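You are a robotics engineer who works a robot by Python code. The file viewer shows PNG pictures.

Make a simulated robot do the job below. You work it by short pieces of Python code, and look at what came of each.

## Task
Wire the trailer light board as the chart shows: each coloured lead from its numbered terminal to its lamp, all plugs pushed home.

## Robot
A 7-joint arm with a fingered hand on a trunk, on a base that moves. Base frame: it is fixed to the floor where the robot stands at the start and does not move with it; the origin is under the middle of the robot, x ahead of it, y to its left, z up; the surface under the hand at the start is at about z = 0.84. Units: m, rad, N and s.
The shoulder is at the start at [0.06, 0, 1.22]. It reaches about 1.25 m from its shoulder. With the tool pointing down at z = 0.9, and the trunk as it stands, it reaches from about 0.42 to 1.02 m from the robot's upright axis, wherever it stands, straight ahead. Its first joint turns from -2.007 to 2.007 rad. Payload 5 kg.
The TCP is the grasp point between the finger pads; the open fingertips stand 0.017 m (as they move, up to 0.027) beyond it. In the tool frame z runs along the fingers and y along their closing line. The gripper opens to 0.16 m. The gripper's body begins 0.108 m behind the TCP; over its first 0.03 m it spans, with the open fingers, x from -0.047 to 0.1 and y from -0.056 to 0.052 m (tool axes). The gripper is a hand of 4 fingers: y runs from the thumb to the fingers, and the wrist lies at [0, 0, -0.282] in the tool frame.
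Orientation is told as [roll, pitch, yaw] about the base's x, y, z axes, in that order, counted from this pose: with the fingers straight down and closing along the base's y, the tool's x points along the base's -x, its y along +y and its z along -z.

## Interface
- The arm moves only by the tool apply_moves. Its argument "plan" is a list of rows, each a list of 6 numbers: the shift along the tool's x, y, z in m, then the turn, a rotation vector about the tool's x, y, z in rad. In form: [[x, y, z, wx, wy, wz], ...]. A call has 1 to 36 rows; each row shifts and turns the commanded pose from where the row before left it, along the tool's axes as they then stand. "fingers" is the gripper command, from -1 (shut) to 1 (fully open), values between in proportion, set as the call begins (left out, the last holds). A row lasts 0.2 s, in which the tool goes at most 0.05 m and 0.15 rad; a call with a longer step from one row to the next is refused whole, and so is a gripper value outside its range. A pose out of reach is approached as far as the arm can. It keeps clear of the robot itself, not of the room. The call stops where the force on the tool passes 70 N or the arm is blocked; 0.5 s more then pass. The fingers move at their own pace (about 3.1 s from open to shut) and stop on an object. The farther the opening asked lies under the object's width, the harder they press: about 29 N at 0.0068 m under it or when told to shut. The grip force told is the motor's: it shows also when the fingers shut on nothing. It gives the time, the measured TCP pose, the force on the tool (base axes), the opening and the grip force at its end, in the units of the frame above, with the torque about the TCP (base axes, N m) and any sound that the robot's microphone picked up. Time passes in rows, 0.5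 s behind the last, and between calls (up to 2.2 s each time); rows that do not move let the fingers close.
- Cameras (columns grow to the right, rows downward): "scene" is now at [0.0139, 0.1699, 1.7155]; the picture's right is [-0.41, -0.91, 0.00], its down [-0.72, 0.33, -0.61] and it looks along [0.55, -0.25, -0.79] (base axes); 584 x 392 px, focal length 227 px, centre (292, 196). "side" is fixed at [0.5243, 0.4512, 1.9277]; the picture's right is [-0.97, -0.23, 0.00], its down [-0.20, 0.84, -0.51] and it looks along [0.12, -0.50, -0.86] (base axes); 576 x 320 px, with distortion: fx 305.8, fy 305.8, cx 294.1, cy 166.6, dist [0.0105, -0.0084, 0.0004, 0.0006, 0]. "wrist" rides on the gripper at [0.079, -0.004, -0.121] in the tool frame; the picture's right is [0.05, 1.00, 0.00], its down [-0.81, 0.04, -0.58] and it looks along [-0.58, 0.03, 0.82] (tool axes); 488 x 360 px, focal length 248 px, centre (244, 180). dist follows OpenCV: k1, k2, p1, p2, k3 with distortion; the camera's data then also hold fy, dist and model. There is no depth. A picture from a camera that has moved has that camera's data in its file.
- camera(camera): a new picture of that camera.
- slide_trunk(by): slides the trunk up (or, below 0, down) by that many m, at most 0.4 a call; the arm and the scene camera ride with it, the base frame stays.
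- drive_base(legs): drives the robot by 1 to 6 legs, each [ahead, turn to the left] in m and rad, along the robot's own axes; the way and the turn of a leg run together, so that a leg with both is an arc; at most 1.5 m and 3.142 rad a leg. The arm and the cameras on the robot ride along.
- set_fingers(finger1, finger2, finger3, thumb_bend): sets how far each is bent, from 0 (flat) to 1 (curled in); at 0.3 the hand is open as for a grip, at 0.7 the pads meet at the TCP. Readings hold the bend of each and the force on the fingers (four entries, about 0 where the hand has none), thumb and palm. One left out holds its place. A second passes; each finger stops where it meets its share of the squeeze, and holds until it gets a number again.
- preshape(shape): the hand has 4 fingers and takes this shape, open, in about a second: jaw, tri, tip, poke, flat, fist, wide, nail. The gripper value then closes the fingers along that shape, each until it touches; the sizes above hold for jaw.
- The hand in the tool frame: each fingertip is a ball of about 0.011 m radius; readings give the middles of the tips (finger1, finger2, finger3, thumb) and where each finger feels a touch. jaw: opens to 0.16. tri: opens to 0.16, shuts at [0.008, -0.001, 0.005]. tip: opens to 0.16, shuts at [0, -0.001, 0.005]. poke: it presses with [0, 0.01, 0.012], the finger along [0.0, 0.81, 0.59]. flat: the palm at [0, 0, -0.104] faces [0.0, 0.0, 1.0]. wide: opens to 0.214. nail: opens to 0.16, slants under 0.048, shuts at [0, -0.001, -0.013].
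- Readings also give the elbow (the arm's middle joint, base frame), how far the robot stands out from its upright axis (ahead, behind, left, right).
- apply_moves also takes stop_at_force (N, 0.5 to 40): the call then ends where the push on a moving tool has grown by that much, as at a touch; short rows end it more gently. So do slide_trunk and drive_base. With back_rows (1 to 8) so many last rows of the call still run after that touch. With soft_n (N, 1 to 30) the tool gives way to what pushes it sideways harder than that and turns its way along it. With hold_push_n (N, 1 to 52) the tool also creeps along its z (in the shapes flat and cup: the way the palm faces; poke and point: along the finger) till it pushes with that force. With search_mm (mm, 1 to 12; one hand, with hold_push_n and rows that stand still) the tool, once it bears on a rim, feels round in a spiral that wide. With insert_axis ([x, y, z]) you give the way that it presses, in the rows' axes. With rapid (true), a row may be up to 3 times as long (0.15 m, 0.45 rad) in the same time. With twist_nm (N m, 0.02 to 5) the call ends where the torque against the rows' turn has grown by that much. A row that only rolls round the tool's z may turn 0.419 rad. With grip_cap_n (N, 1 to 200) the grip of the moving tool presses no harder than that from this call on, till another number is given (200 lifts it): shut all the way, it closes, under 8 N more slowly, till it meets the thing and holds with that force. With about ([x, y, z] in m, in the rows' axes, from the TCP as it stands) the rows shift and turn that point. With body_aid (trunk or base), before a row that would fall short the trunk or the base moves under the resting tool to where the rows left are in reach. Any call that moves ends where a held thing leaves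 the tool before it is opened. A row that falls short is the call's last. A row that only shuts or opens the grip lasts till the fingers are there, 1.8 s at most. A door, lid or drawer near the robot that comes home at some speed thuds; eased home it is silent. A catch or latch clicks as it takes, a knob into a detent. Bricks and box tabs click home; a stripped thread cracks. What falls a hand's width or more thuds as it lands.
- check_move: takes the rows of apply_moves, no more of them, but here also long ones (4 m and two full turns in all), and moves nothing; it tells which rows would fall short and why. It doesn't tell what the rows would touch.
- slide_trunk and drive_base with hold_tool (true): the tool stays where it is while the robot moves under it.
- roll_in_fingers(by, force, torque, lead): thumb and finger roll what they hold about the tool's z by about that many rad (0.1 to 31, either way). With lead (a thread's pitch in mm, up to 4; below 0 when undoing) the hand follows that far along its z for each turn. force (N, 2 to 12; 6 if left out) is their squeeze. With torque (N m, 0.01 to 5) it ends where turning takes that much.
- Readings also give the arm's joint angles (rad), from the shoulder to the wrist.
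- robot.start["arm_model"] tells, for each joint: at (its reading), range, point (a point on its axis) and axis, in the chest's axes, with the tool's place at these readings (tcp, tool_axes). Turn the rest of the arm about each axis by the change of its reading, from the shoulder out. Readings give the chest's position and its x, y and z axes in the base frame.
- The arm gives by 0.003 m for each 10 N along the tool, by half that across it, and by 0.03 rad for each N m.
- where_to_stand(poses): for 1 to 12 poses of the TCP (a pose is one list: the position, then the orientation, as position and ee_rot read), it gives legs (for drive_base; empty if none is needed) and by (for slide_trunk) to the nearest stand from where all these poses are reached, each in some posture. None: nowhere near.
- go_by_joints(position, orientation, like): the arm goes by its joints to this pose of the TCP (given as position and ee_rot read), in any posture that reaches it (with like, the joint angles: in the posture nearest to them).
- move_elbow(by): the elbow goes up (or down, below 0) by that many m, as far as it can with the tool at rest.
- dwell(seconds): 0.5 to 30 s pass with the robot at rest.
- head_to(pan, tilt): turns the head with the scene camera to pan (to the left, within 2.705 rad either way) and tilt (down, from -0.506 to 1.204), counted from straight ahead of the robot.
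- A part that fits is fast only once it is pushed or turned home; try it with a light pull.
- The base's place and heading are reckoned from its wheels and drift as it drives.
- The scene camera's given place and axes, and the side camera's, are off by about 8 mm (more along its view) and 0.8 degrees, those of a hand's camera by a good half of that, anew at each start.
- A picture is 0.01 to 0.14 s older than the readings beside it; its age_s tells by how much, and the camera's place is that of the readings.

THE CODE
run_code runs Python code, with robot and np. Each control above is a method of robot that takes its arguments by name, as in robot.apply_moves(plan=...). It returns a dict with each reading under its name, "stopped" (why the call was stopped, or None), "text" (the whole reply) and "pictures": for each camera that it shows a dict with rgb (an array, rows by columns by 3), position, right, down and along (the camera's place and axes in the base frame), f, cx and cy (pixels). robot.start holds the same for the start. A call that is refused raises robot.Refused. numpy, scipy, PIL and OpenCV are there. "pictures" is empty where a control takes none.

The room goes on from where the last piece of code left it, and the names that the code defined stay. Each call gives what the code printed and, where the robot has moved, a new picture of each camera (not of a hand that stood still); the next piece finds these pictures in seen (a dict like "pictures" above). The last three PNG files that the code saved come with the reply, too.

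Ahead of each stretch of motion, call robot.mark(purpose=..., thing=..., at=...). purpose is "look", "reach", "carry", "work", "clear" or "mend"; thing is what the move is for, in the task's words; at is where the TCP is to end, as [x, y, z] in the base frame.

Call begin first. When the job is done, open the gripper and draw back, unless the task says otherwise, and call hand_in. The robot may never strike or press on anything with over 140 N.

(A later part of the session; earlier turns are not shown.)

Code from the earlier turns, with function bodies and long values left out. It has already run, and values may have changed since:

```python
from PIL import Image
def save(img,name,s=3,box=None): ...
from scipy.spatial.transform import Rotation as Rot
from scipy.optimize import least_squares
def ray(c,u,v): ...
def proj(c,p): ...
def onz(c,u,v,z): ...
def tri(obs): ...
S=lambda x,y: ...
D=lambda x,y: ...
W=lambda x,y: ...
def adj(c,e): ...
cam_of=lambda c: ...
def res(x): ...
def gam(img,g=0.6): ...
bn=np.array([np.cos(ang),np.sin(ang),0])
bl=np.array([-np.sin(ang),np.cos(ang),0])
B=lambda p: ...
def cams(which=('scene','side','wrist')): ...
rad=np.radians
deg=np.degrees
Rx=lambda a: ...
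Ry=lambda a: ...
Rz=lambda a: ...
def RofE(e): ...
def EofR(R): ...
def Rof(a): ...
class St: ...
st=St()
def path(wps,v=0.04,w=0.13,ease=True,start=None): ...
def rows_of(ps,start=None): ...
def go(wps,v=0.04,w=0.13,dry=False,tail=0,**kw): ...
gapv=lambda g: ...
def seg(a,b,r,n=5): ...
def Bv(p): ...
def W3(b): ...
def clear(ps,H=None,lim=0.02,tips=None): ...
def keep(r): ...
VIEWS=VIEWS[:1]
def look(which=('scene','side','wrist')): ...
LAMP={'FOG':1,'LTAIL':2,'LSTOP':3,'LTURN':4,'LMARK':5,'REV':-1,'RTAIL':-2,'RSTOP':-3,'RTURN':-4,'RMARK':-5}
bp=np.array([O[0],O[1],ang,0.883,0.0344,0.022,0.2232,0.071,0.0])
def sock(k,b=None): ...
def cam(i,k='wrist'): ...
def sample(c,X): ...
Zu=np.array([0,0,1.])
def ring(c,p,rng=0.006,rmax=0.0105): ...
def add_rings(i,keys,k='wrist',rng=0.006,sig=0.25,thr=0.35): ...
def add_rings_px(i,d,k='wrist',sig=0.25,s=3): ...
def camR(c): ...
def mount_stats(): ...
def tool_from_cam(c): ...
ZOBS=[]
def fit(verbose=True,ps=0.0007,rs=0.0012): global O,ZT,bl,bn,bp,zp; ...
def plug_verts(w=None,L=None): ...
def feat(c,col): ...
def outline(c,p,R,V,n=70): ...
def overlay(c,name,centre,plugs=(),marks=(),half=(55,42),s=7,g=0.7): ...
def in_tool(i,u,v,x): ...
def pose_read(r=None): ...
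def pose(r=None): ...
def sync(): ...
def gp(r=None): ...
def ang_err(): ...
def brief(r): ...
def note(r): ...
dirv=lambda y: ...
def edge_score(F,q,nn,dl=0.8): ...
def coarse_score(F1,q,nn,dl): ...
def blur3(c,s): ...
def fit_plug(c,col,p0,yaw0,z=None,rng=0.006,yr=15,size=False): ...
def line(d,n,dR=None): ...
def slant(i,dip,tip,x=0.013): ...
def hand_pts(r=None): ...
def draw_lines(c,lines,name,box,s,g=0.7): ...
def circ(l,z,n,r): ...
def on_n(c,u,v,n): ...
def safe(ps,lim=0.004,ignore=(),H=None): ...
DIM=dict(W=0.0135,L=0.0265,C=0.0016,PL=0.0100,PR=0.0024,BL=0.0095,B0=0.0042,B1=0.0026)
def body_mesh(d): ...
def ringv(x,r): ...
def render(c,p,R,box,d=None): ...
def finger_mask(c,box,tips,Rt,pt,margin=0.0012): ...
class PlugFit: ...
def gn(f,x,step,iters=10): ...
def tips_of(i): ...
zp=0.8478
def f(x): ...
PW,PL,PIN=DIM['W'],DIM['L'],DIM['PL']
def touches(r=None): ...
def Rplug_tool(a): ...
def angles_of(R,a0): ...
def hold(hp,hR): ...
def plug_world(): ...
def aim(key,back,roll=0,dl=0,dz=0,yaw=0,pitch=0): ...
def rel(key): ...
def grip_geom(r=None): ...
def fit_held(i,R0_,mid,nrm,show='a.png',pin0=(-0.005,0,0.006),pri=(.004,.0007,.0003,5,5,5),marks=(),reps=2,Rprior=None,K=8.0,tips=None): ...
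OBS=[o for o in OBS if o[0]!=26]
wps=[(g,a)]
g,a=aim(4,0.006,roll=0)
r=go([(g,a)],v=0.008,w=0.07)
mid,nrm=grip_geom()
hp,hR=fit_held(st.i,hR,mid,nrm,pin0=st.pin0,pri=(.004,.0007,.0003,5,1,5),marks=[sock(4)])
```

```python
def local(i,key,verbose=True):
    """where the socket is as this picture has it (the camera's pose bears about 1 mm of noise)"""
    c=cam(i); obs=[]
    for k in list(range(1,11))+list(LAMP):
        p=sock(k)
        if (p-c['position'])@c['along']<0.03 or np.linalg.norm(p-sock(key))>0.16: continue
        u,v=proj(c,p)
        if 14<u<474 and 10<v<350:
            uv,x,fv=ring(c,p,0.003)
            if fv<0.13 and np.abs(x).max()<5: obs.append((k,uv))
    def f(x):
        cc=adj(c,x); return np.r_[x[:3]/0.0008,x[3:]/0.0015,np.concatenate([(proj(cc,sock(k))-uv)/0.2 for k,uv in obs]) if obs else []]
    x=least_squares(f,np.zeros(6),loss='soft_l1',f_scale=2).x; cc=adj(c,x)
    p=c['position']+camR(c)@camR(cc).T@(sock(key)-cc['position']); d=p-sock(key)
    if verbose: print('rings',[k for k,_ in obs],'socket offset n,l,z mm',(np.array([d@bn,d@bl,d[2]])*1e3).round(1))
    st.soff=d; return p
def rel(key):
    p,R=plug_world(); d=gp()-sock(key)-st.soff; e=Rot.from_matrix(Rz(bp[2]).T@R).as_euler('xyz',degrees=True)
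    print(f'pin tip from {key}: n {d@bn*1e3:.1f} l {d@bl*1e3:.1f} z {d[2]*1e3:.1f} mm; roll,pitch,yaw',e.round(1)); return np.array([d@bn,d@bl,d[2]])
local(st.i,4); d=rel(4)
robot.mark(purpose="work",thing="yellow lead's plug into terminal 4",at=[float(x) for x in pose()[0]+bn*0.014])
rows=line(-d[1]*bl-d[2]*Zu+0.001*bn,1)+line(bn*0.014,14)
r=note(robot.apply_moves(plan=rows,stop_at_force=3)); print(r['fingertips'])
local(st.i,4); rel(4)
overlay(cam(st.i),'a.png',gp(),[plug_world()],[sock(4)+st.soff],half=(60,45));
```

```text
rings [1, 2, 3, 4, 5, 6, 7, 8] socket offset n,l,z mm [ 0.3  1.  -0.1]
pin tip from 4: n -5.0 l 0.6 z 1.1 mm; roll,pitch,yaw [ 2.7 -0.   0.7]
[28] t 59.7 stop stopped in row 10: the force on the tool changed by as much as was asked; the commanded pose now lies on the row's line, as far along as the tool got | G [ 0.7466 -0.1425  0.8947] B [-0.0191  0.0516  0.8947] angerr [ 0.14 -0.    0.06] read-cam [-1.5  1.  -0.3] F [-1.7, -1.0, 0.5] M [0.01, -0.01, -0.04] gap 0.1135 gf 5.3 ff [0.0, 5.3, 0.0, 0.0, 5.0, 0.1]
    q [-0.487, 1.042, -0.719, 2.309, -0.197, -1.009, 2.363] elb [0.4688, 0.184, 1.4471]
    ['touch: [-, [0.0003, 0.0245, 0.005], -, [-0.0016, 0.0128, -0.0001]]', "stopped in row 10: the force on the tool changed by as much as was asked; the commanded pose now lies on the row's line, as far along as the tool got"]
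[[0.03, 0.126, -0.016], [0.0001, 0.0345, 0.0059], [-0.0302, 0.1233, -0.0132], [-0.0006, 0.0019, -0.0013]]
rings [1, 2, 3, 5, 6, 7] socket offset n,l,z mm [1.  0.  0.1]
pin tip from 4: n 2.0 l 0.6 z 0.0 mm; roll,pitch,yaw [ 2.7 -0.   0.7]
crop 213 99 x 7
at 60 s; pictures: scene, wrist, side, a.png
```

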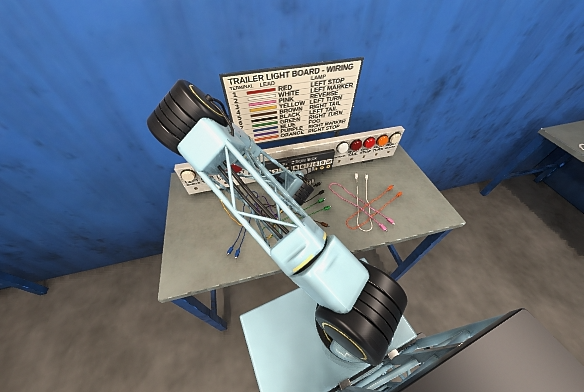

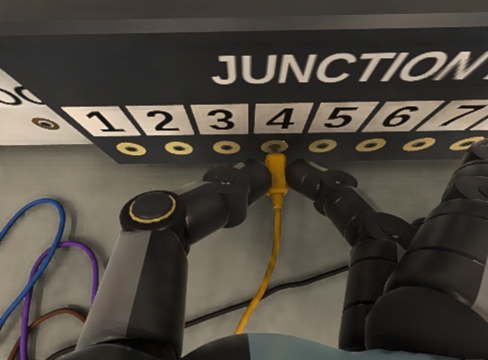

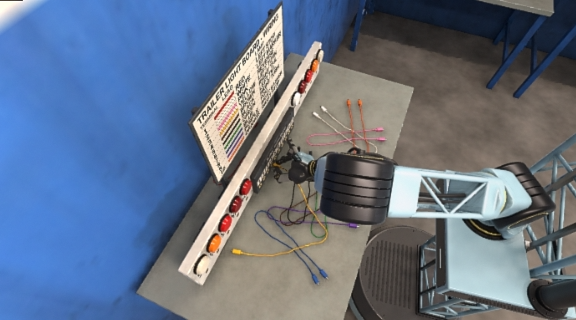

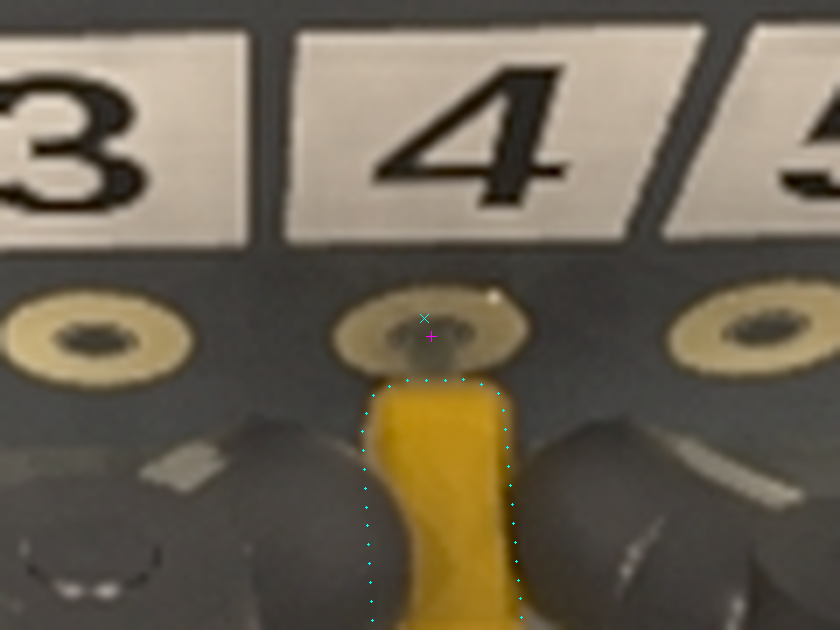

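```python
r=note(robot.apply_moves(plan=line(bn*0.010,10)+[[0.]*6]*2,stop_at_force=9)); print(r['fingertips'])
local(st.i,4); rel(4)
overlay(cam(st.i),'a.png',gp(),[plug_world()],[sock(4)+st.soff],half=(60,45));
```

```text
[29] t 62.2 stop None | G [ 0.7529 -0.1452  0.895 ] B [-0.0125  0.05    0.895 ] angerr [ 0.06  0.   -0.33] read-cam [-1.5  3.  -1.4] F [-6.7, 0.1, 1.3] M [-0.02, 0.06, -0.13] gap 0.1126 gf 5.8 ff [0.0, 5.8, 0.0, 0.0, 5.6, 0.1]
    q [-0.48, 1.04, -0.716, 2.29, -0.201, -0.986, 2.363] elb [0.4688, 0.1809, 1.4501]
    ['mean force: [-6.82, 0.04, 1.71]', 'touch: [-, [-0.001, 0.0263, 0.0044], -, [-0.0029, 0.0128, 0.0002]]']
[[0.03, 0.126, -0.016], [-0.0004, 0.0335, 0.0054], [-0.0302, 0.1233, -0.0132], [0.0002, 0.0026, -0.0034]]
rings [1, 2, 3, 5, 6, 7] socket offset n,l,z mm [0.3 0.  0. ]
pin tip from 4: n 9.3 l -1.1 z 0.4 mm; roll,pitch,yaw [ 2.6 -0.   0.3]
crop 213 99 x 7
at 62 s; pictures: scene, wrist, side, a.png
```

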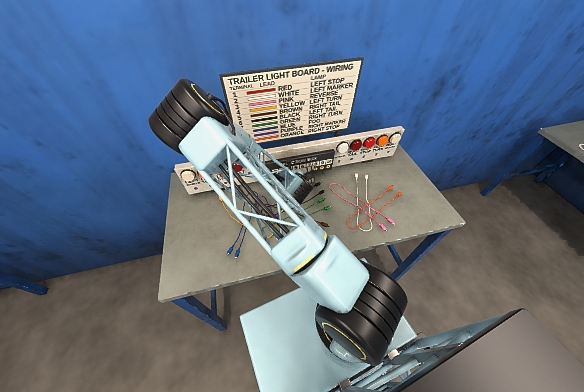

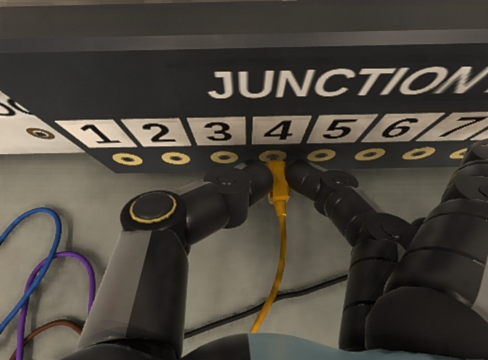

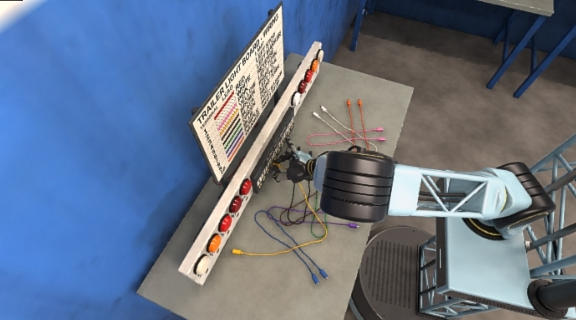

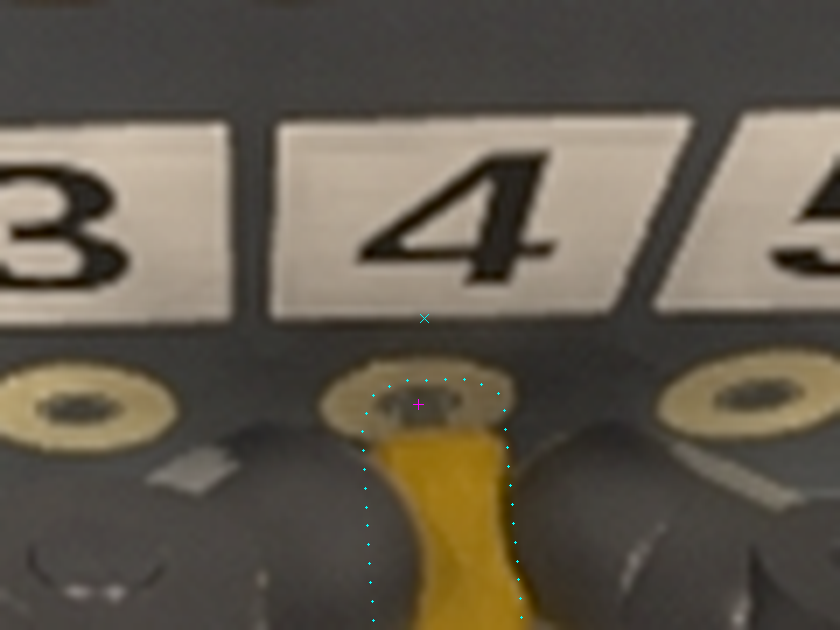

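```python
def fit_in_socket(i,key,depth0=0.004,roll0=0,show='a.png',tips='auto',K=8.0,pri=(5,6,6),free=0.0004):
    s=sock(key)+st.soff
    def un(x):
        R=Rz(bp[2]+x[5])@Ry(x[4])@Rx(rad(roll0)+x[3]); return s+x[1]*bl+x[2]*Zu+R[:,0]*(depth0+x[0]-PIN-PL/2),R
    F=PlugFit(i,*un(np.zeros(6)),tips_of(i) if tips=='auto' else tips); F.prep(*un(np.zeros(6)),grow=4,use=6)
    d=dict(DIM)
    def f(x):
        d['PL']=max(0.003,PIN-depth0-x[0]+0.001); return np.r_[F.resid(*un(x),d),K*x[1]/free,K*x[2]/free,K*x[3:]/rad(np.array(pri))]
    x=np.zeros(6)
    for rep in range(3):
        x,cst,sd=gn(f,x,[3e-4,3e-4,5e-4,.03,.03,.02],10); F.prep(*un(x),d)
    print(f'{key}: pin in by {(depth0+x[0])*1e3:.1f} of {PIN*1e3} mm; off l,z',(x[1:3]*1e3).round(1),'roll,pitch,yaw',(deg(x[3:])+[roll0,0,0]).round(1),'cost',round(cst))
    st.im=F.show(*un(x),show,d=d); return un(x)
p,R=fit_in_socket(st.i,4,pri=(8,20,10))
mid,nrm=grip_geom(); pt,Rt=pose(); print('pinch in plug',R.T@(pt+Rt@mid-p))
Image.fromarray(np.hstack([np.array(Image.fromarray(gam(VIEWS[i]['P']['wrist']['rgb'][135:225,245:310],.6)).resize((455,630),Image.LANCZOS)) for i in (27,28,29)])).save('b.png')
```

```text
4: pin in by 3.7 of 9.5 mm; off l,z [-0.2  0.2] roll,pitch,yaw [0.3 3.2 3.8] cost 4792
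pinch in plug [ 0.0002 -0.0009  0.0044]
at 62 s; pictures: a.png, b.png
```

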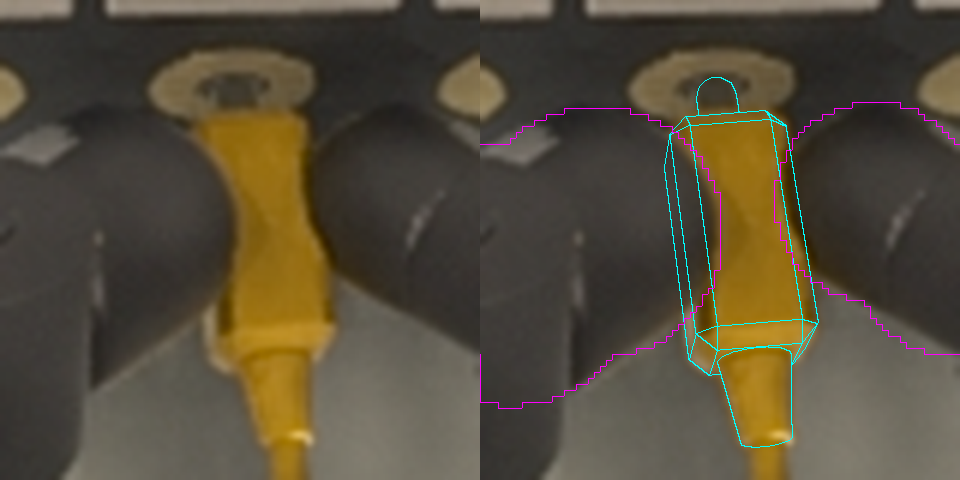

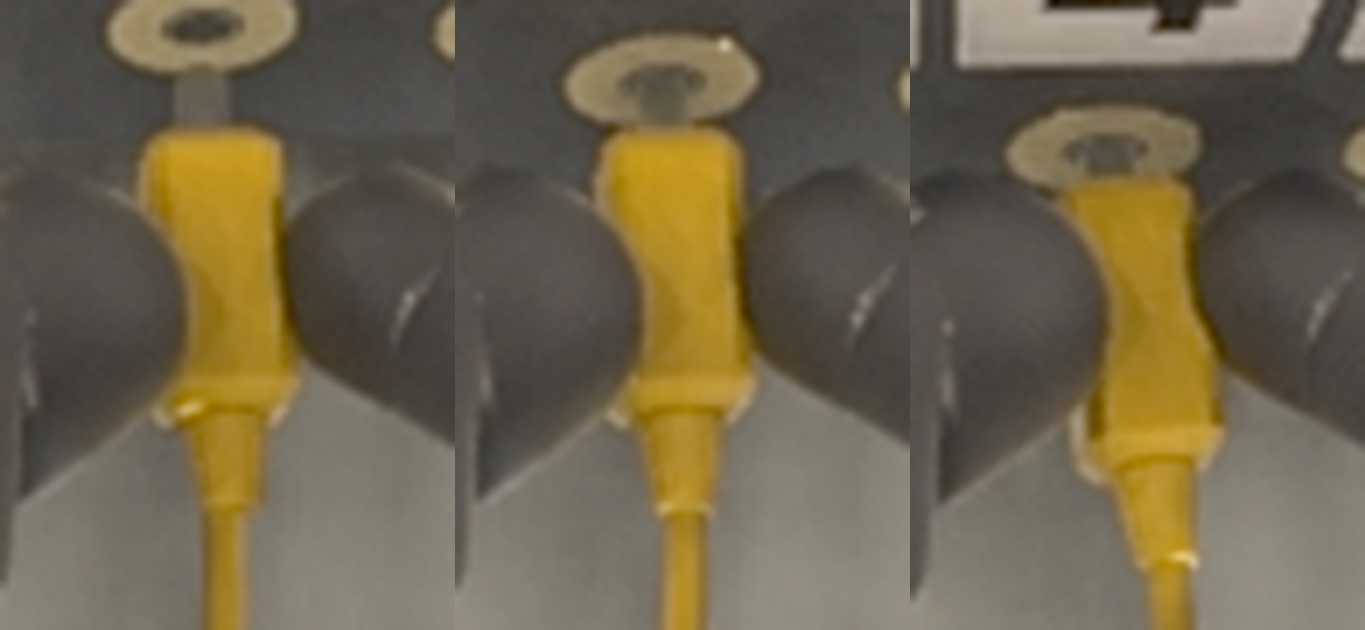

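```python
r=note(robot.set_fingers(finger2=0.8)); print(r['bend'],r['fingertips'])
local(st.i,4); p,R=fit_in_socket(st.i,4,pri=(8,20,10))
```

```text
[30] t 63.1 stop None | G [ 0.7532 -0.1454  0.8952] B [-0.0122  0.0499  0.8952] angerr [ 0.05  0.02 -0.4 ] read-cam [-1.5  2.9 -1.5] F [-5.8, 0.6, 0.1] M [-0.04, 0.09, -0.23] gap 0.112 gf 7.2 ff [0.0, 10.2, 0.1, 0.0, 3.4, 0.0]
    q [-0.48, 1.038, -0.716, 2.29, -0.199, -0.984, 2.363] elb [0.4688, 0.1809, 1.4501]
    ['mean force: [-6.42, 0.0, 1.34]', 'touch: [-, [0.0029, 0.0286, 0.0134], -, [-0.0028, 0.0127, 0.0003]]']
[0.0, 0.58, 0.02, 0.77] [[0.03, 0.126, -0.016], [0.0002, 0.0342, 0.0081], [-0.0302, 0.1233, -0.0132], [0.0005, 0.0042, -0.0038]]
rings [1, 2, 3, 5, 6, 7] socket offset n,l,z mm [ 0.2 -0.   0.1]
4: pin in by 3.6 of 9.5 mm; off l,z [-0.1  0.2] roll,pitch,yaw [1.2 1.6 4. ] cost 4021
at 63 s; pictures: scene, wrist, side, a.png
```

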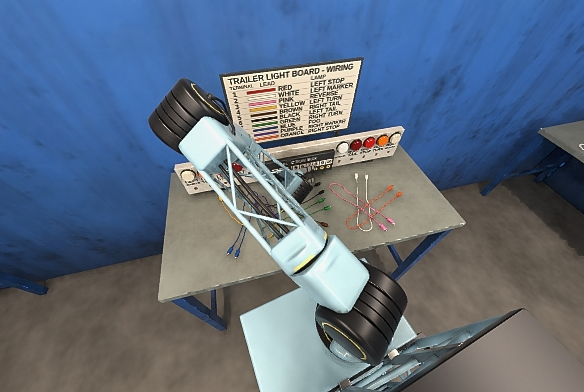

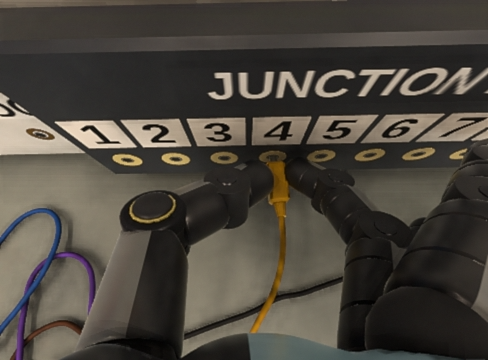

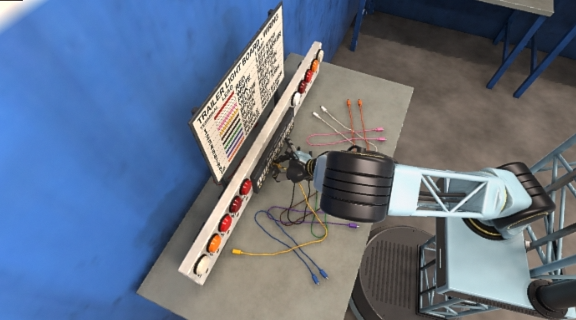

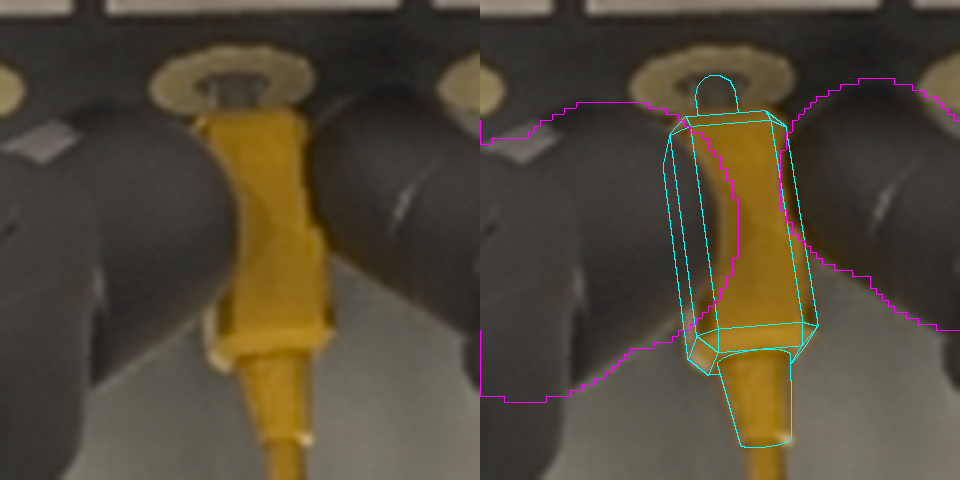

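```python
r=robot.apply_moves(plan=line(-bn*0.002,1))
r=note(robot.set_fingers(finger2=0.545,thumb_bend=0.73)); print(r['bend'],r['fingertips'])
local(st.i,4); p,R=fit_in_socket(st.i,4,pri=(8,20,10))
```

```text
[31] t 64.8 stop None | G [ 0.7536 -0.1437  0.8958] B [-0.012   0.0516  0.8958] angerr [0.18 0.05 0.15] read-cam [-1.   0.7 -1.3] F [-0.7, 0.4, -0.4] M [-0.01, 0.01, 0.0] gap 0.1168 gf 0.0 ff [0.1, 0.0, 0.1, 0.0, 0.1, 0.0]
    q [-0.476, 1.038, -0.716, 2.29, -0.204, -0.993, 2.361] elb [0.4705, 0.1806, 1.4519]
    ['mean force: [-2.42, 0.02, 0.22]']
[0.0, 0.55, 0.02, 0.75] [[0.03, 0.126, -0.016], [-0.0004, 0.0416, 0.0068], [-0.0302, 0.1233, -0.0132], [-0.0003, -0.0007, -0.0016]]
rings [1, 2, 3, 6, 7] socket offset n,l,z mm [0.1 0.7 0.4]
4: pin in by 2.2 of 9.5 mm; off l,z [-0.3  0.3] roll,pitch,yaw [ 3.1 11.2  1.9] cost 7464
at 65 s; pictures: scene, wrist, side, a.png
```

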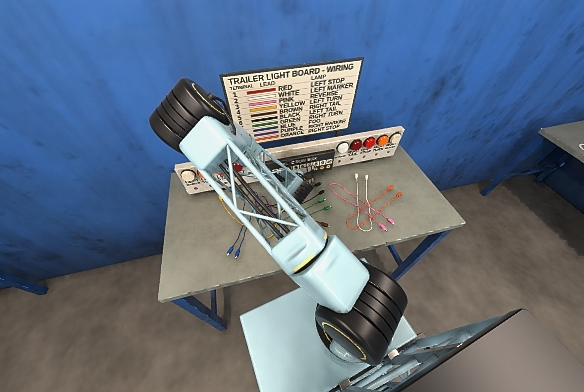

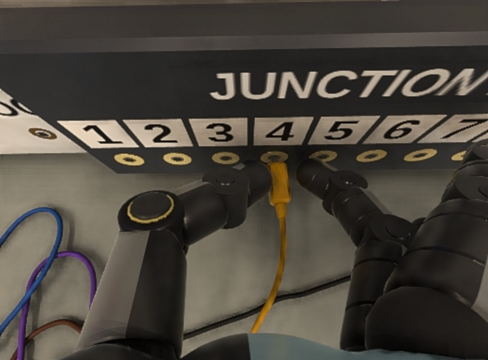

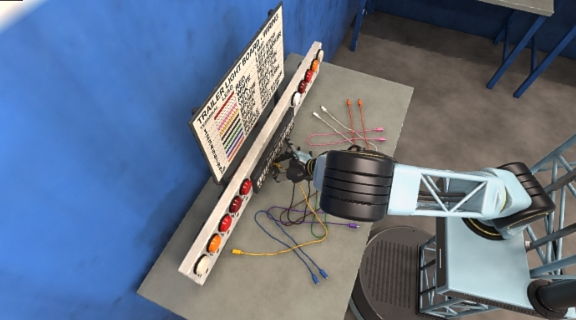

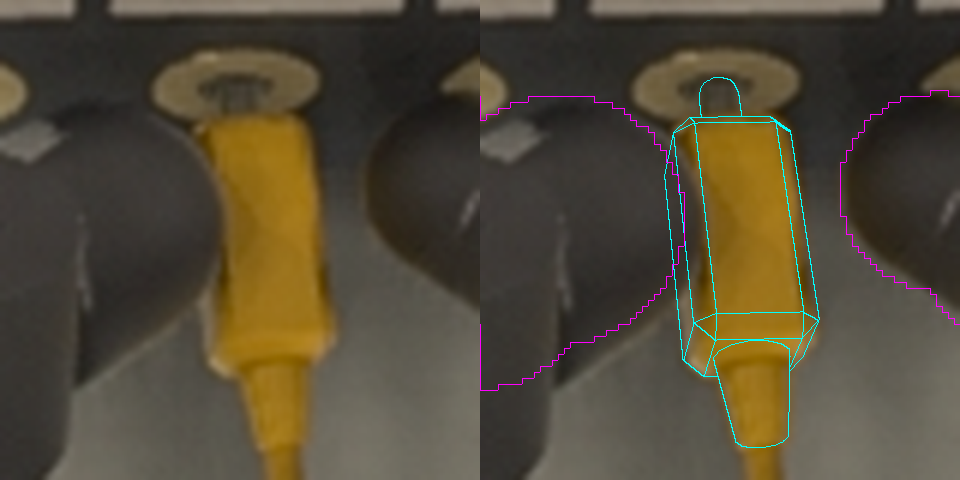

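```python
def tipsW(r=None):
    p,R=pose(); return p+np.array((r or st.r)['fingertips'])@R.T
def relS(w,key): d=np.atleast_2d(w)-sock(key); return (np.c_[d@bn,d@bl,d[:,2]]*1e3).round(1)
print(relS(tipsW()[[1,3]],4))
T=tipsW()[3]; d=T-sock(4)
mv=bn*(-0.047-d@bn)+Zu*(0.001-d[2])
ps=[(pose()[0]+x,pose()[1]) for x in (-bn*0.008+bl*0.0005,-bn*0.018+bl*0.0005,mv,mv+bl*(0.0145-d@bl))]
r=robot.apply_moves(plan=rows_of(ps))
r=note(robot.set_fingers(finger2=0.62)); print(r['bend'],r['fingertips']); print(relS(tipsW()[[1,3]],4))
overlay(cam(st.i),'a.png',gp(),[],[sock(4)],half=(60,55));
```

```text
[[-14.5 -23.1   4.1]
 [-19.6  19.2  11.1]]
[32] t 66.8 stop None | G [ 0.724  -0.1437  0.8846] B [-0.0412  0.0465  0.8846] angerr [ 0.18 -0.11  0.1 ] read-cam [-1.  -0.   0.3] F [0.1, 0.1, 0.1] M [0.01, -0.01, -0.01] gap 0.1217 gf 0.0 ff [0.0, 0.2, 0.1, 0.0, 0.0, 0.0]
    q [-0.478, 1.063, -0.707, 2.346, -0.182, -1.066, 2.351] elb [0.4732, 0.1824, 1.4398]
    ['mean force: [0.16, 0.13, 0.06]']
[0.0, 0.62, 0.02, 0.73] [[0.03, 0.126, -0.016], [0.0006, 0.027, 0.0071], [-0.0302, 0.1233, -0.0132], [-0.0007, -0.0067, 0.0014]]
[[-42.3 -13.6  -5.8]
 [-46.4  20.1  -2. ]]
crop 213 89 x 7
at 67 s; pictures: scene, wrist, side, a.png
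```

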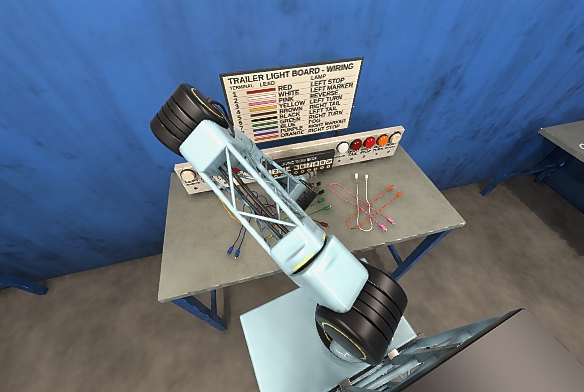

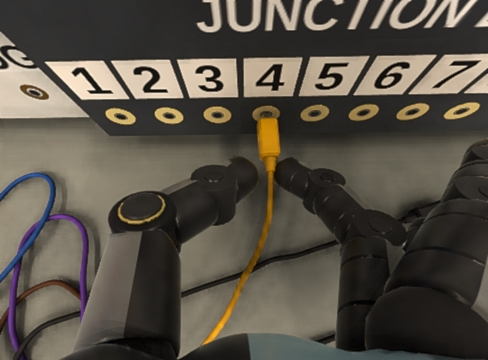

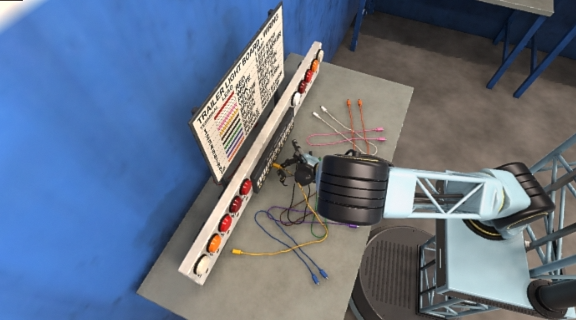

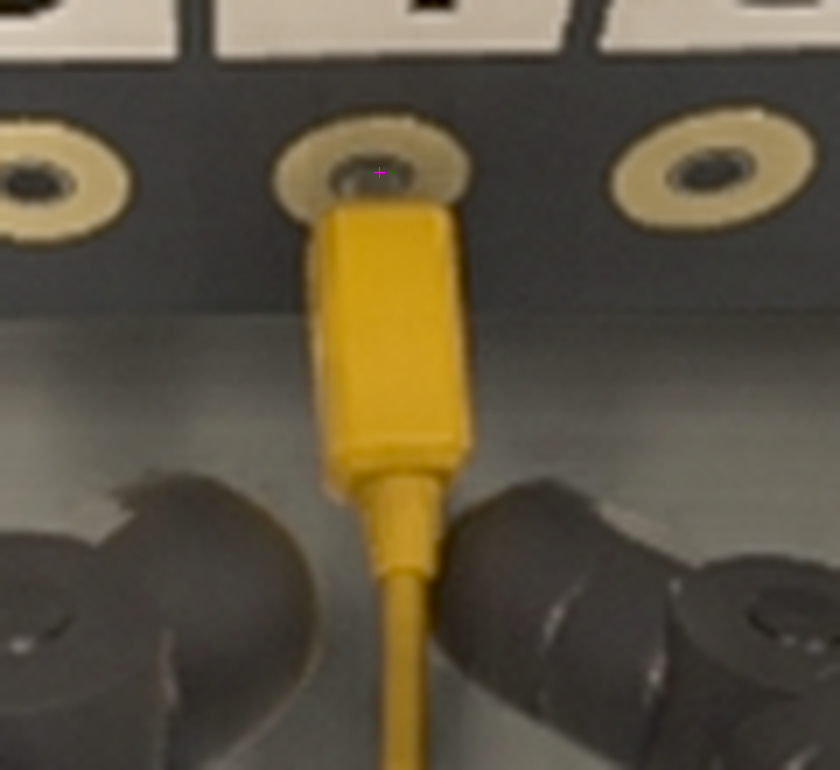

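```python
YB=deg(bp[2]); LE=10; u=np.array([0,np.cos(rad(LE)),np.sin(rad(LE))])
st.G=np.array([0,-0.0067,0.0014])+u*0.0156; st.a[3]=LE; st.a=angles_of(pose()[1],st.a)
r=go([(sock(4)-bn*0.0455-bl*0.0003,[YB-180,-53,0,LE])],v=0.004,w=0.05)
r=note(robot.set_fingers(finger2=0.645)); print(r['fingertips']); print(relS(tipsW()[[1,3]],4))
im0=overlay(cam(st.i),None,gp(),[],[sock(4)],half=(40,55),s=6)
r=note(robot.apply_moves(plan=line(bn*0.016,12)+[[0.]*6]*2,stop_at_force=22)); print(r['fingertips']); print(relS(tipsW()[[1,3]],4))
im1=overlay(cam(st.i),None,gp(),[],[sock(4)],half=(40,55),s=6)
Image.fromarray(np.hstack([im0,im1])).save('a.png')
local(st.i,4); p,R=fit_in_socket(st.i,4,depth0=0.008,show='b.png')
```

```text
[33] t 68.5 stop None | G [ 0.7003 -0.1334  0.8936] B [-0.0663  0.0527  0.8936] angerr [-0.07 -0.08 -0.04] read-cam [-1.2 -1.   0.6] F [0.1, -0.4, 0.5] M [0.03, -0.02, 0.0] gap 0.1217 gf 0.1 ff [0.0, 0.0, 0.0, 0.0, 0.0, 0.1]
    q [-0.618, 1.082, -0.754, 2.33, 0.002, -0.862, 2.29] elb [0.4477, 0.2392, 1.4291]
[34] t 69.3 stop None | G [ 0.7002 -0.1334  0.8935] B [-0.0665  0.0527  0.8935] angerr [-0.1  -0.08 -0.06] read-cam [-1.2 -1.   0.6] F [-0.3, -0.8, 0.3] M [-0.01, -0.03, 0.0] gap 0.1216 gf 0.1 ff [0.0, 0.3, 0.0, 0.0, 0.0, 0.1]
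    q [-0.618, 1.084, -0.754, 2.33, 0.002, -0.862, 2.29] elb [0.4477, 0.2392, 1.4291]
    ['mean force: [0.0, -0.16, 0.18]']
[[0.03, 0.126, -0.016], [0.0001, 0.0232, 0.0074], [-0.0302, 0.1233, -0.0132], [-0.0007, -0.0067, 0.0014]]
[[-43.7 -13.3  -1.4]
 [-44.8  17.2  -1.6]]
[35] t 72.4 stop None | G [ 0.7149 -0.1369  0.8952] B [-0.0514  0.0517  0.8952] angerr [-0.01 -0.28 -0.07] read-cam [-1.1 -0.  -0. ] F [-2.6, 1.1, -0.8] M [0.0, -0.03, -0.01] gap 0.1204 gf 6.2 ff [0.0, 5.9, 0.1, 0.0, 6.9, 0.0]
    q [-0.6, 1.08, -0.75, 2.297, -0.007, -0.836, 2.283] elb [0.4533, 0.2319, 1.4324]
    ['mean force: [-0.55, 0.43, -0.1]', 'touch: [-, [0.0003, 0.0173, 0.0051], -, [0.0002, 0.0048, 0.0022]]']
[[0.03, 0.126, -0.016], [-0.0002, 0.025, 0.0072], [-0.0302, 0.1233, -0.0132], [0.0001, -0.0039, -0.0015]]
[[-29.3 -15.9   0.3]
 [-31.9  14.    2.7]]
rings [1, 2, 3, 5, 6, 7, 8] socket offset n,l,z mm [-0.2  1.6  0.3]
4: pin in by 3.3 of 9.5 mm; off l,z [-0.1  0.4] roll,pitch,yaw [3.9 3.5 4.2] cost 5330
at 72 s; pictures: scene, wrist, side, a.png, b.png
```

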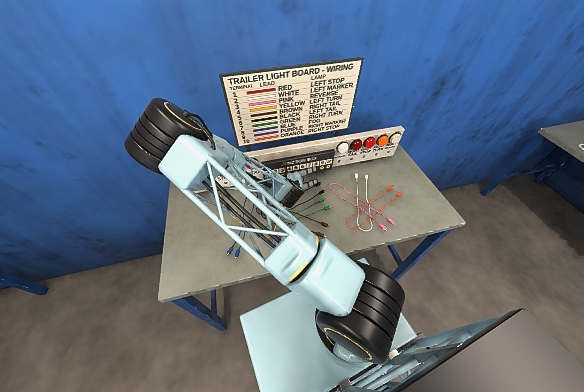

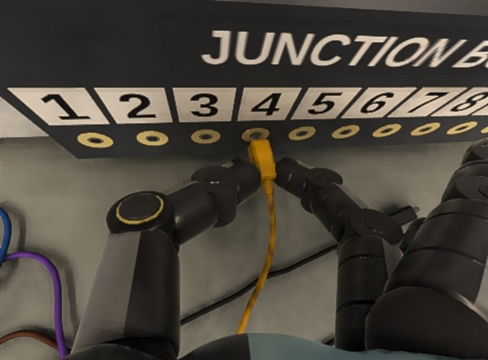

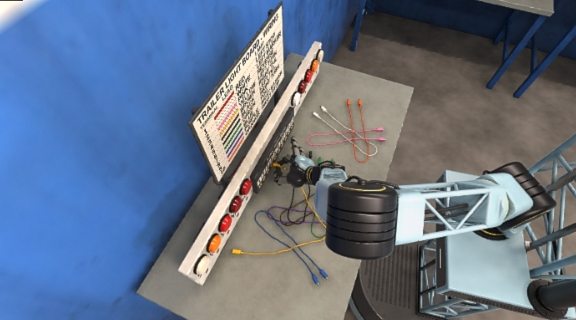

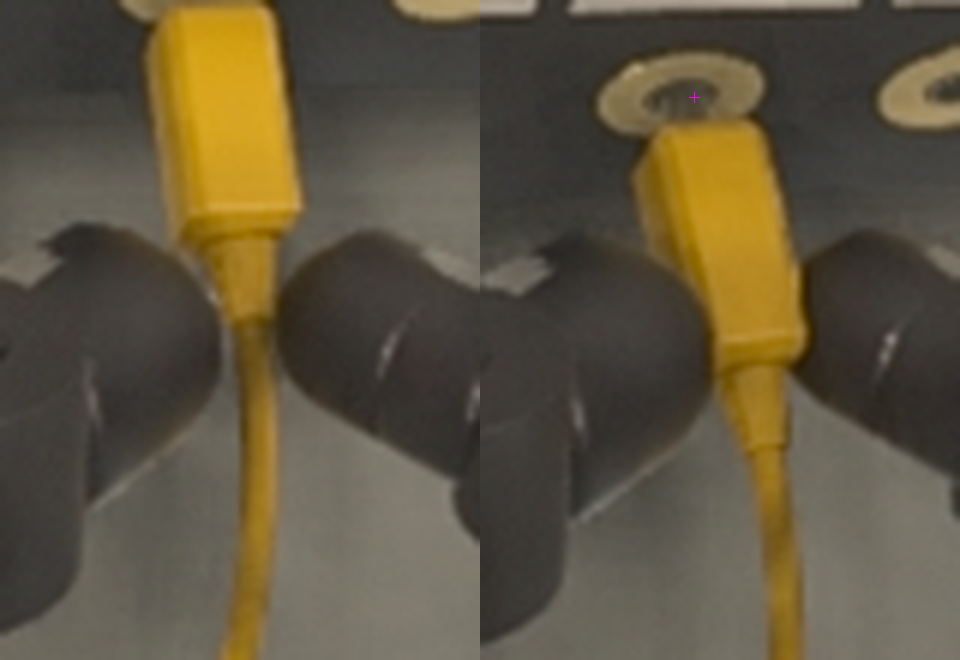

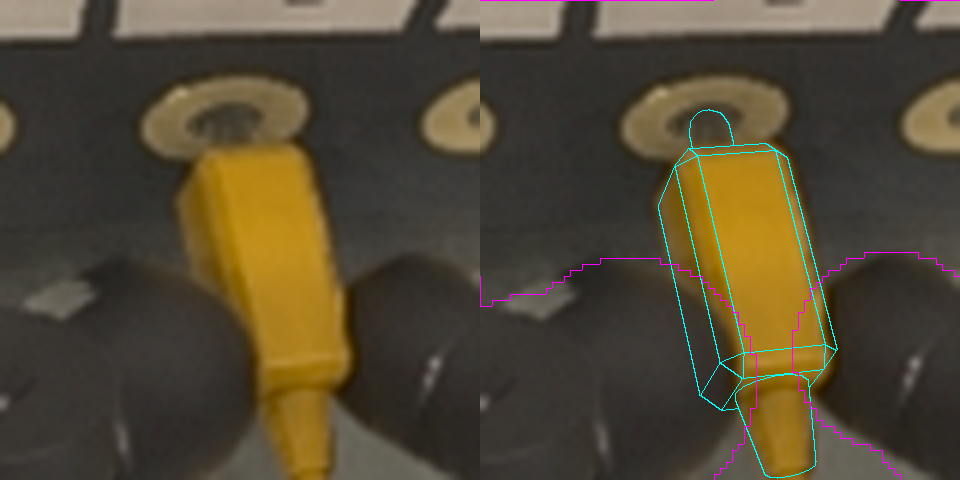

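```python
robot.mark(purpose="mend",thing="yellow lead's plug in terminal 4",at=[float(x) for x in pose()[0]+bn*0.0])
r=robot.set_fingers(finger2=0.58)
r=go([(sock(4)-bn*0.0425-bl*0.0025,st.a)],v=0.006)
r=note(robot.set_fingers(finger2=0.78)); print(r['fingertips']); print(relS(tipsW()[[1,3]],4))
ims=[overlay(cam(st.i),None,sock(4)-bn*0.025,[],[],half=(30,50),s=6)]
for k in range(2):
    r=note(robot.apply_moves(plan=line(bn*0.006,5)+[[0.]*6]*2,stop_at_force=22)); print(r['fingertips']); print(relS(tipsW()[[1,3]],4))
    ims.append(overlay(cam(st.i),None,sock(4)-bn*0.025,[],[],half=(30,50),s=6))
    if r['stopped']: break
Image.fromarray(np.hstack(ims)).save('a.png')
local(st.i,4); p,R=fit_in_socket(st.i,4,depth0=0.006,show=None)
```

```text
[36] t 75.1 stop None | G [ 0.7022 -0.1388  0.8939] B [-0.0635  0.0476  0.8939] angerr [ 0.   -0.18 -0.06] read-cam [-1.4  0.5  0.4] F [-0.9, -1.2, -0.4] M [0.02, 0.0, 0.02] gap 0.1216 gf 0.6 ff [0.0, 0.1, 0.1, 0.0, 0.4, 0.0]
    q [-0.604, 1.082, -0.754, 2.325, -0.009, -0.862, 2.288] elb [0.453, 0.2365, 1.4315]
    ['touch: [-, -, -, [0.0037, 0.0034, 0.0064]]']
[37] t 76.4 stop None | G [ 0.7018 -0.1378  0.8936] B [-0.0641  0.0486  0.8936] angerr [ 0.02 -0.11 -0.16] read-cam [-0.8  0.6  0.5] F [-2.4, 0.9, 0.8] M [-0.02, 0.02, 0.02] gap 0.1269 gf 7.5 ff [0.0, 6.9, 0.0, 0.0, 7.7, 0.0]
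    q [-0.606, 1.08, -0.754, 2.327, -0.009, -0.864, 2.288] elb [0.453, 0.2365, 1.4315]
    ['mean force: [-1.76, 0.46, 0.41]', 'touch: [-, [0.0032, 0.0064, 0.0075], -, [0.0012, -0.0019, 0.0072]]']
[[0.03, 0.126, -0.016], [-0.0001, 0.0111, 0.0011], [-0.0302, 0.1233, -0.0132], [-0.0002, -0.0116, 0.0018]]
[[-44.8  -4.3   0.9]
 [-41.1  17.9  -1.9]]
[38] t 78.0 stop None | G [ 0.7025 -0.1396  0.8946] B [-0.0631  0.0469  0.8946] angerr [0.04 0.43 0.08] read-cam [-0.8  2.3 -0.6] F [-10.3, 4.5, 0.1] M [0.02, 0.04, 0.07] gap 0.1224 gf 13.9 ff [0.0, 12.1, 0.1, 0.1, 16.1, 0.0]
    q [-0.602, 1.075, -0.752, 2.321, -0.019, -0.85, 2.283] elb [0.4509, 0.2339, 1.4336]
    ['mean force: [-10.19, 4.49, 0.25]', 'touch: [-, [0.0003, 0.0096, 0.0061], -, [0.0035, 0.0, 0.0082]]']
[[0.03, 0.126, -0.016], [0.0002, 0.0163, 0.0013], [-0.0302, 0.1233, -0.0132], [0.0, -0.006, 0.0023]]
[[-44.1 -11.2   2.7]
 [-40.4  10.6  -0.4]]
[39] t 79.8 stop None | G [ 0.7057 -0.1397  0.8937] B [-0.0599  0.0474  0.8937] angerr [-0.16  0.41 -0.19] read-cam [-0.   0.8  0.2] F [-14.1, 4.2, 0.5] M [-0.03, 0.02, 0.0] gap 0.1257 gf 13.7 ff [0.1, 11.3, 0.1, 0.0, 15.5, 0.1]
    q [-0.599, 1.073, -0.75, 2.311, -0.017, -0.838, 2.281] elb [0.4526, 0.2307, 1.4351]
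    ['mean force: [-14.41, 2.54, 0.44]', 'touch: [-, [0.0023, 0.0065, 0.0087], -, [0.0028, -0.0033, 0.0063]]']
[[0.03, 0.126, -0.016], [0.0006, 0.0133, 0.0001], [-0.0302, 0.1233, -0.0132], [0.0001, -0.0102, 0.0006]]
[[-41.3  -7.5   2.5]
 [-37.8  15.5  -0.8]]
rings [1, 2, 3, 5, 6, 7, 8] socket offset n,l,z mm [-0.8  0.4 -0.5]
4: pin in by 8.5 of 9.5 mm; off l,z [0.1 0. ] roll,pitch,yaw [  5.1 -14.   -1.3] cost 4881
at 80 s; pictures: scene, wrist, side, a.png
```

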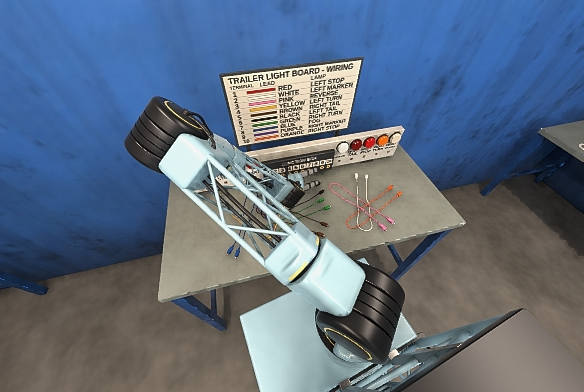

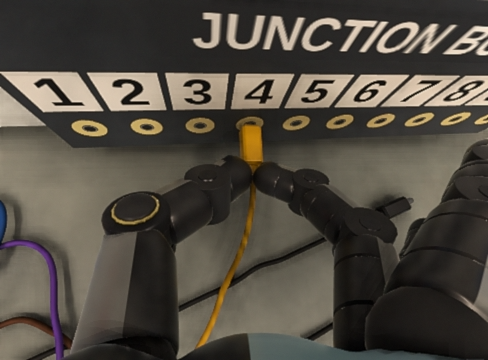

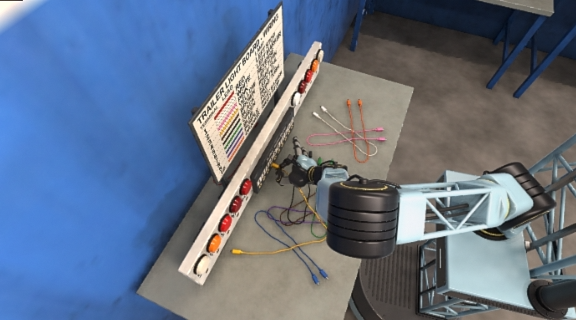

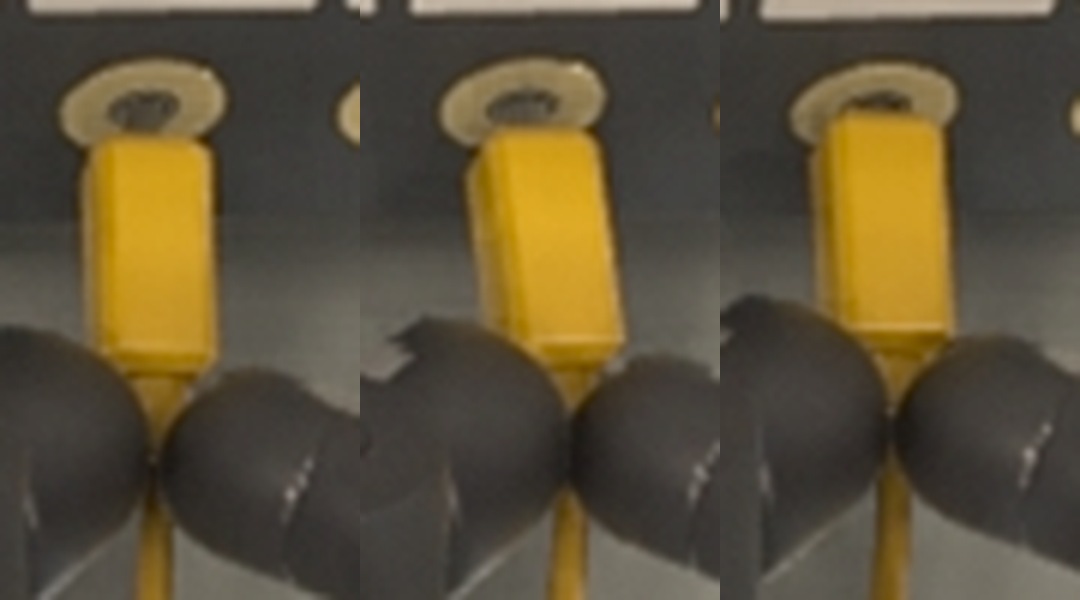

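```python
robot.mark(purpose="work",thing="yellow lead's plug into terminal 4",at=[float(x) for x in pose()[0]+bn*0.004])
ims=[]
for k in range(2):
    r=note(robot.apply_moves(plan=line(bn*0.005,4)+[[0.]*6]*2,stop_at_force=12)); print(relS(tipsW()[[1,3]],4))
    ims.append(overlay(cam(st.i),None,sock(4)-bn*0.025,[],[],half=(30,50),s=6))
    if r['stopped'] or -np.dot(r['force'],bn)>20: break
Image.fromarray(np.hstack(ims)).save('a.png')
local(st.i,4); p,R=fit_in_socket(st.i,4,depth0=0.008,show='b.png',pri=(5,1,3))
```

```text
[40] t 81.2 stop None | G [ 0.7088 -0.1412  0.8975] B [-0.0567  0.0464  0.8975] angerr [-0.15  0.62 -0.26] read-cam [-1.   1.5 -2.9] F [-23.4, 5.2, 1.3] M [0.03, 0.13, 0.01] gap 0.1248 gf 16.9 ff [0.0, 14.1, 0.0, 0.0, 19.5, 0.0]
    q [-0.593, 1.07, -0.75, 2.304, -0.023, -0.827, 2.278] elb [0.4513, 0.2322, 1.436]
    ['mean force: [-23.17, 6.08, 1.07]', 'touch: [-, [0.0011, 0.008, 0.0057], -, [0.003, -0.0033, 0.0067]]', 'heard: snap']
[[-37.9 -10.1   6.7]
 [-35.2  13.4   2.4]]
rings [1, 2, 3, 5, 6, 7, 8] socket offset n,l,z mm [ 0.2 -0.6  2.1]
4: pin in by 8.1 of 9.5 mm; off l,z [0.1 0.1] roll,pitch,yaw [ 4.3 -1.  -2.4] cost 3887
at 81 s; pictures: scene, wrist, side, a.png, b.png
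```

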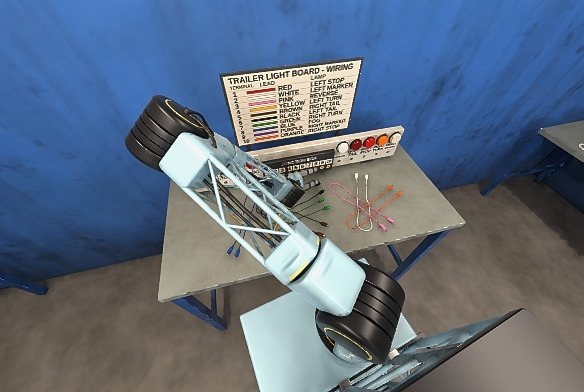

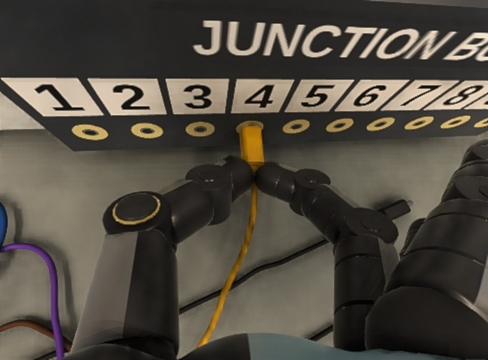

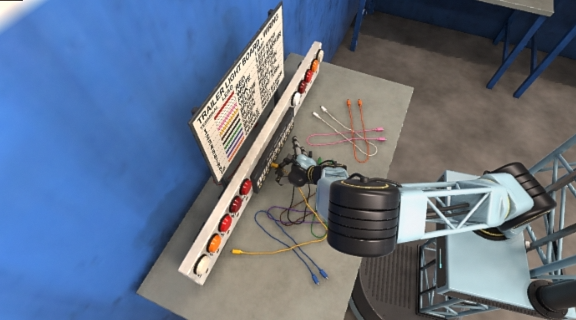

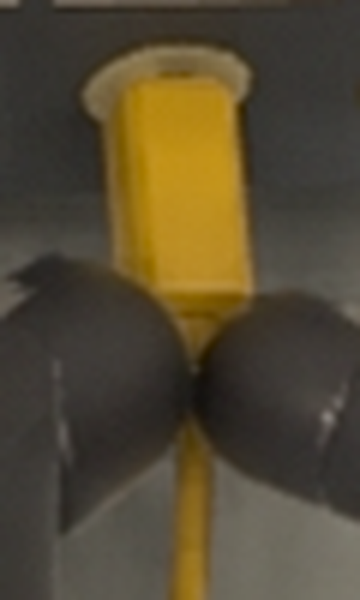

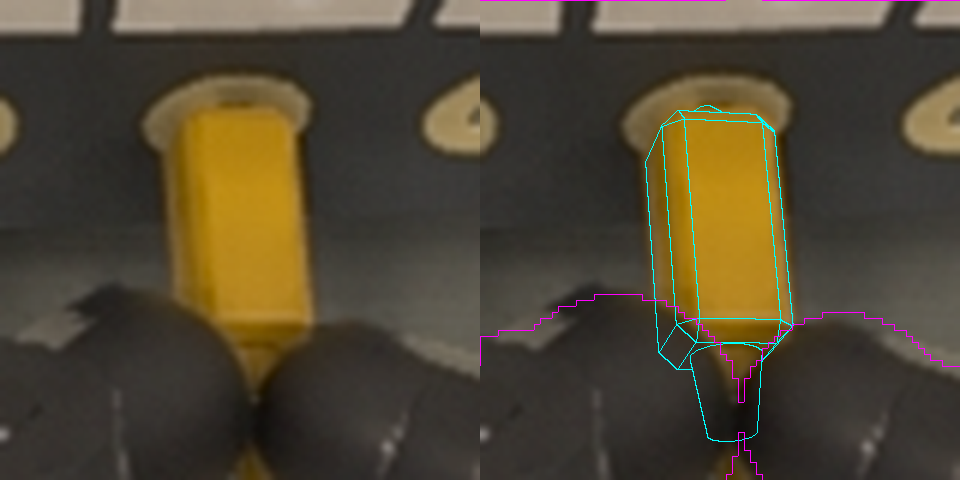

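```python
robot.mark(purpose="clear",thing="yellow lead's plug in terminal 4",at=[float(x) for x in pose()[0]-bn*0.008])
r=robot.apply_moves(plan=line(-bn*0.019,2))
r=note(robot.set_fingers(finger2=0.56,thumb_bend=0.73)); print(r['fingertips']); print(relS(tipsW()[[1,3]],4))
local(st.i,4); p,R=fit_in_socket(st.i,4,depth0=0.008,show='a.png',pri=(5,1,3))
cs=cam(st.i,'side'); 
def zoom(c,centre,name=None,half=(40,30),s=8,g=0.8):
    return overlay(c,name,centre,half=half,s=s,g=g)
zoom(cs,onz(cs,245,252,zp),'b.png');
```

```text
[41] t 83.4 stop None | G [ 0.6981 -0.1377  0.894 ] B [-0.0678  0.048   0.894 ] angerr [-0.06  0.28 -0.03] read-cam [ 1.2  0.7 -1.1] F [-0.4, 0.2, -0.1] M [-0.02, 0.03, -0.01] gap 0.1216 gf 0.0 ff [0.0, 0.0, 0.0, 0.0, 0.0, 0.0]
    q [-0.604, 1.082, -0.749, 2.328, -0.007, -0.864, 2.283] elb [0.45, 0.2354, 1.4336]
    ['mean force: [1.36, -0.06, 0.48]']
[[0.03, 0.126, -0.016], [-0.0001, 0.0383, 0.0057], [-0.0302, 0.1233, -0.0132], [0.0002, -0.0059, 0.0004]]
[[-48.6 -32.5   1.6]
 [-46.5  11.9   0.3]]
rings [1, 2, 3, 5, 6, 7, 8] socket offset n,l,z mm [-1.6  0.5  0.4]
4: pin in by 7.0 of 9.5 mm; off l,z [0.1 0.1] roll,pitch,yaw [ 5.6 -0.1  2.8] cost 9130
crop 204 221 x 8
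at 83 s; pictures: scene, wrist, side, a.png, b.png
```

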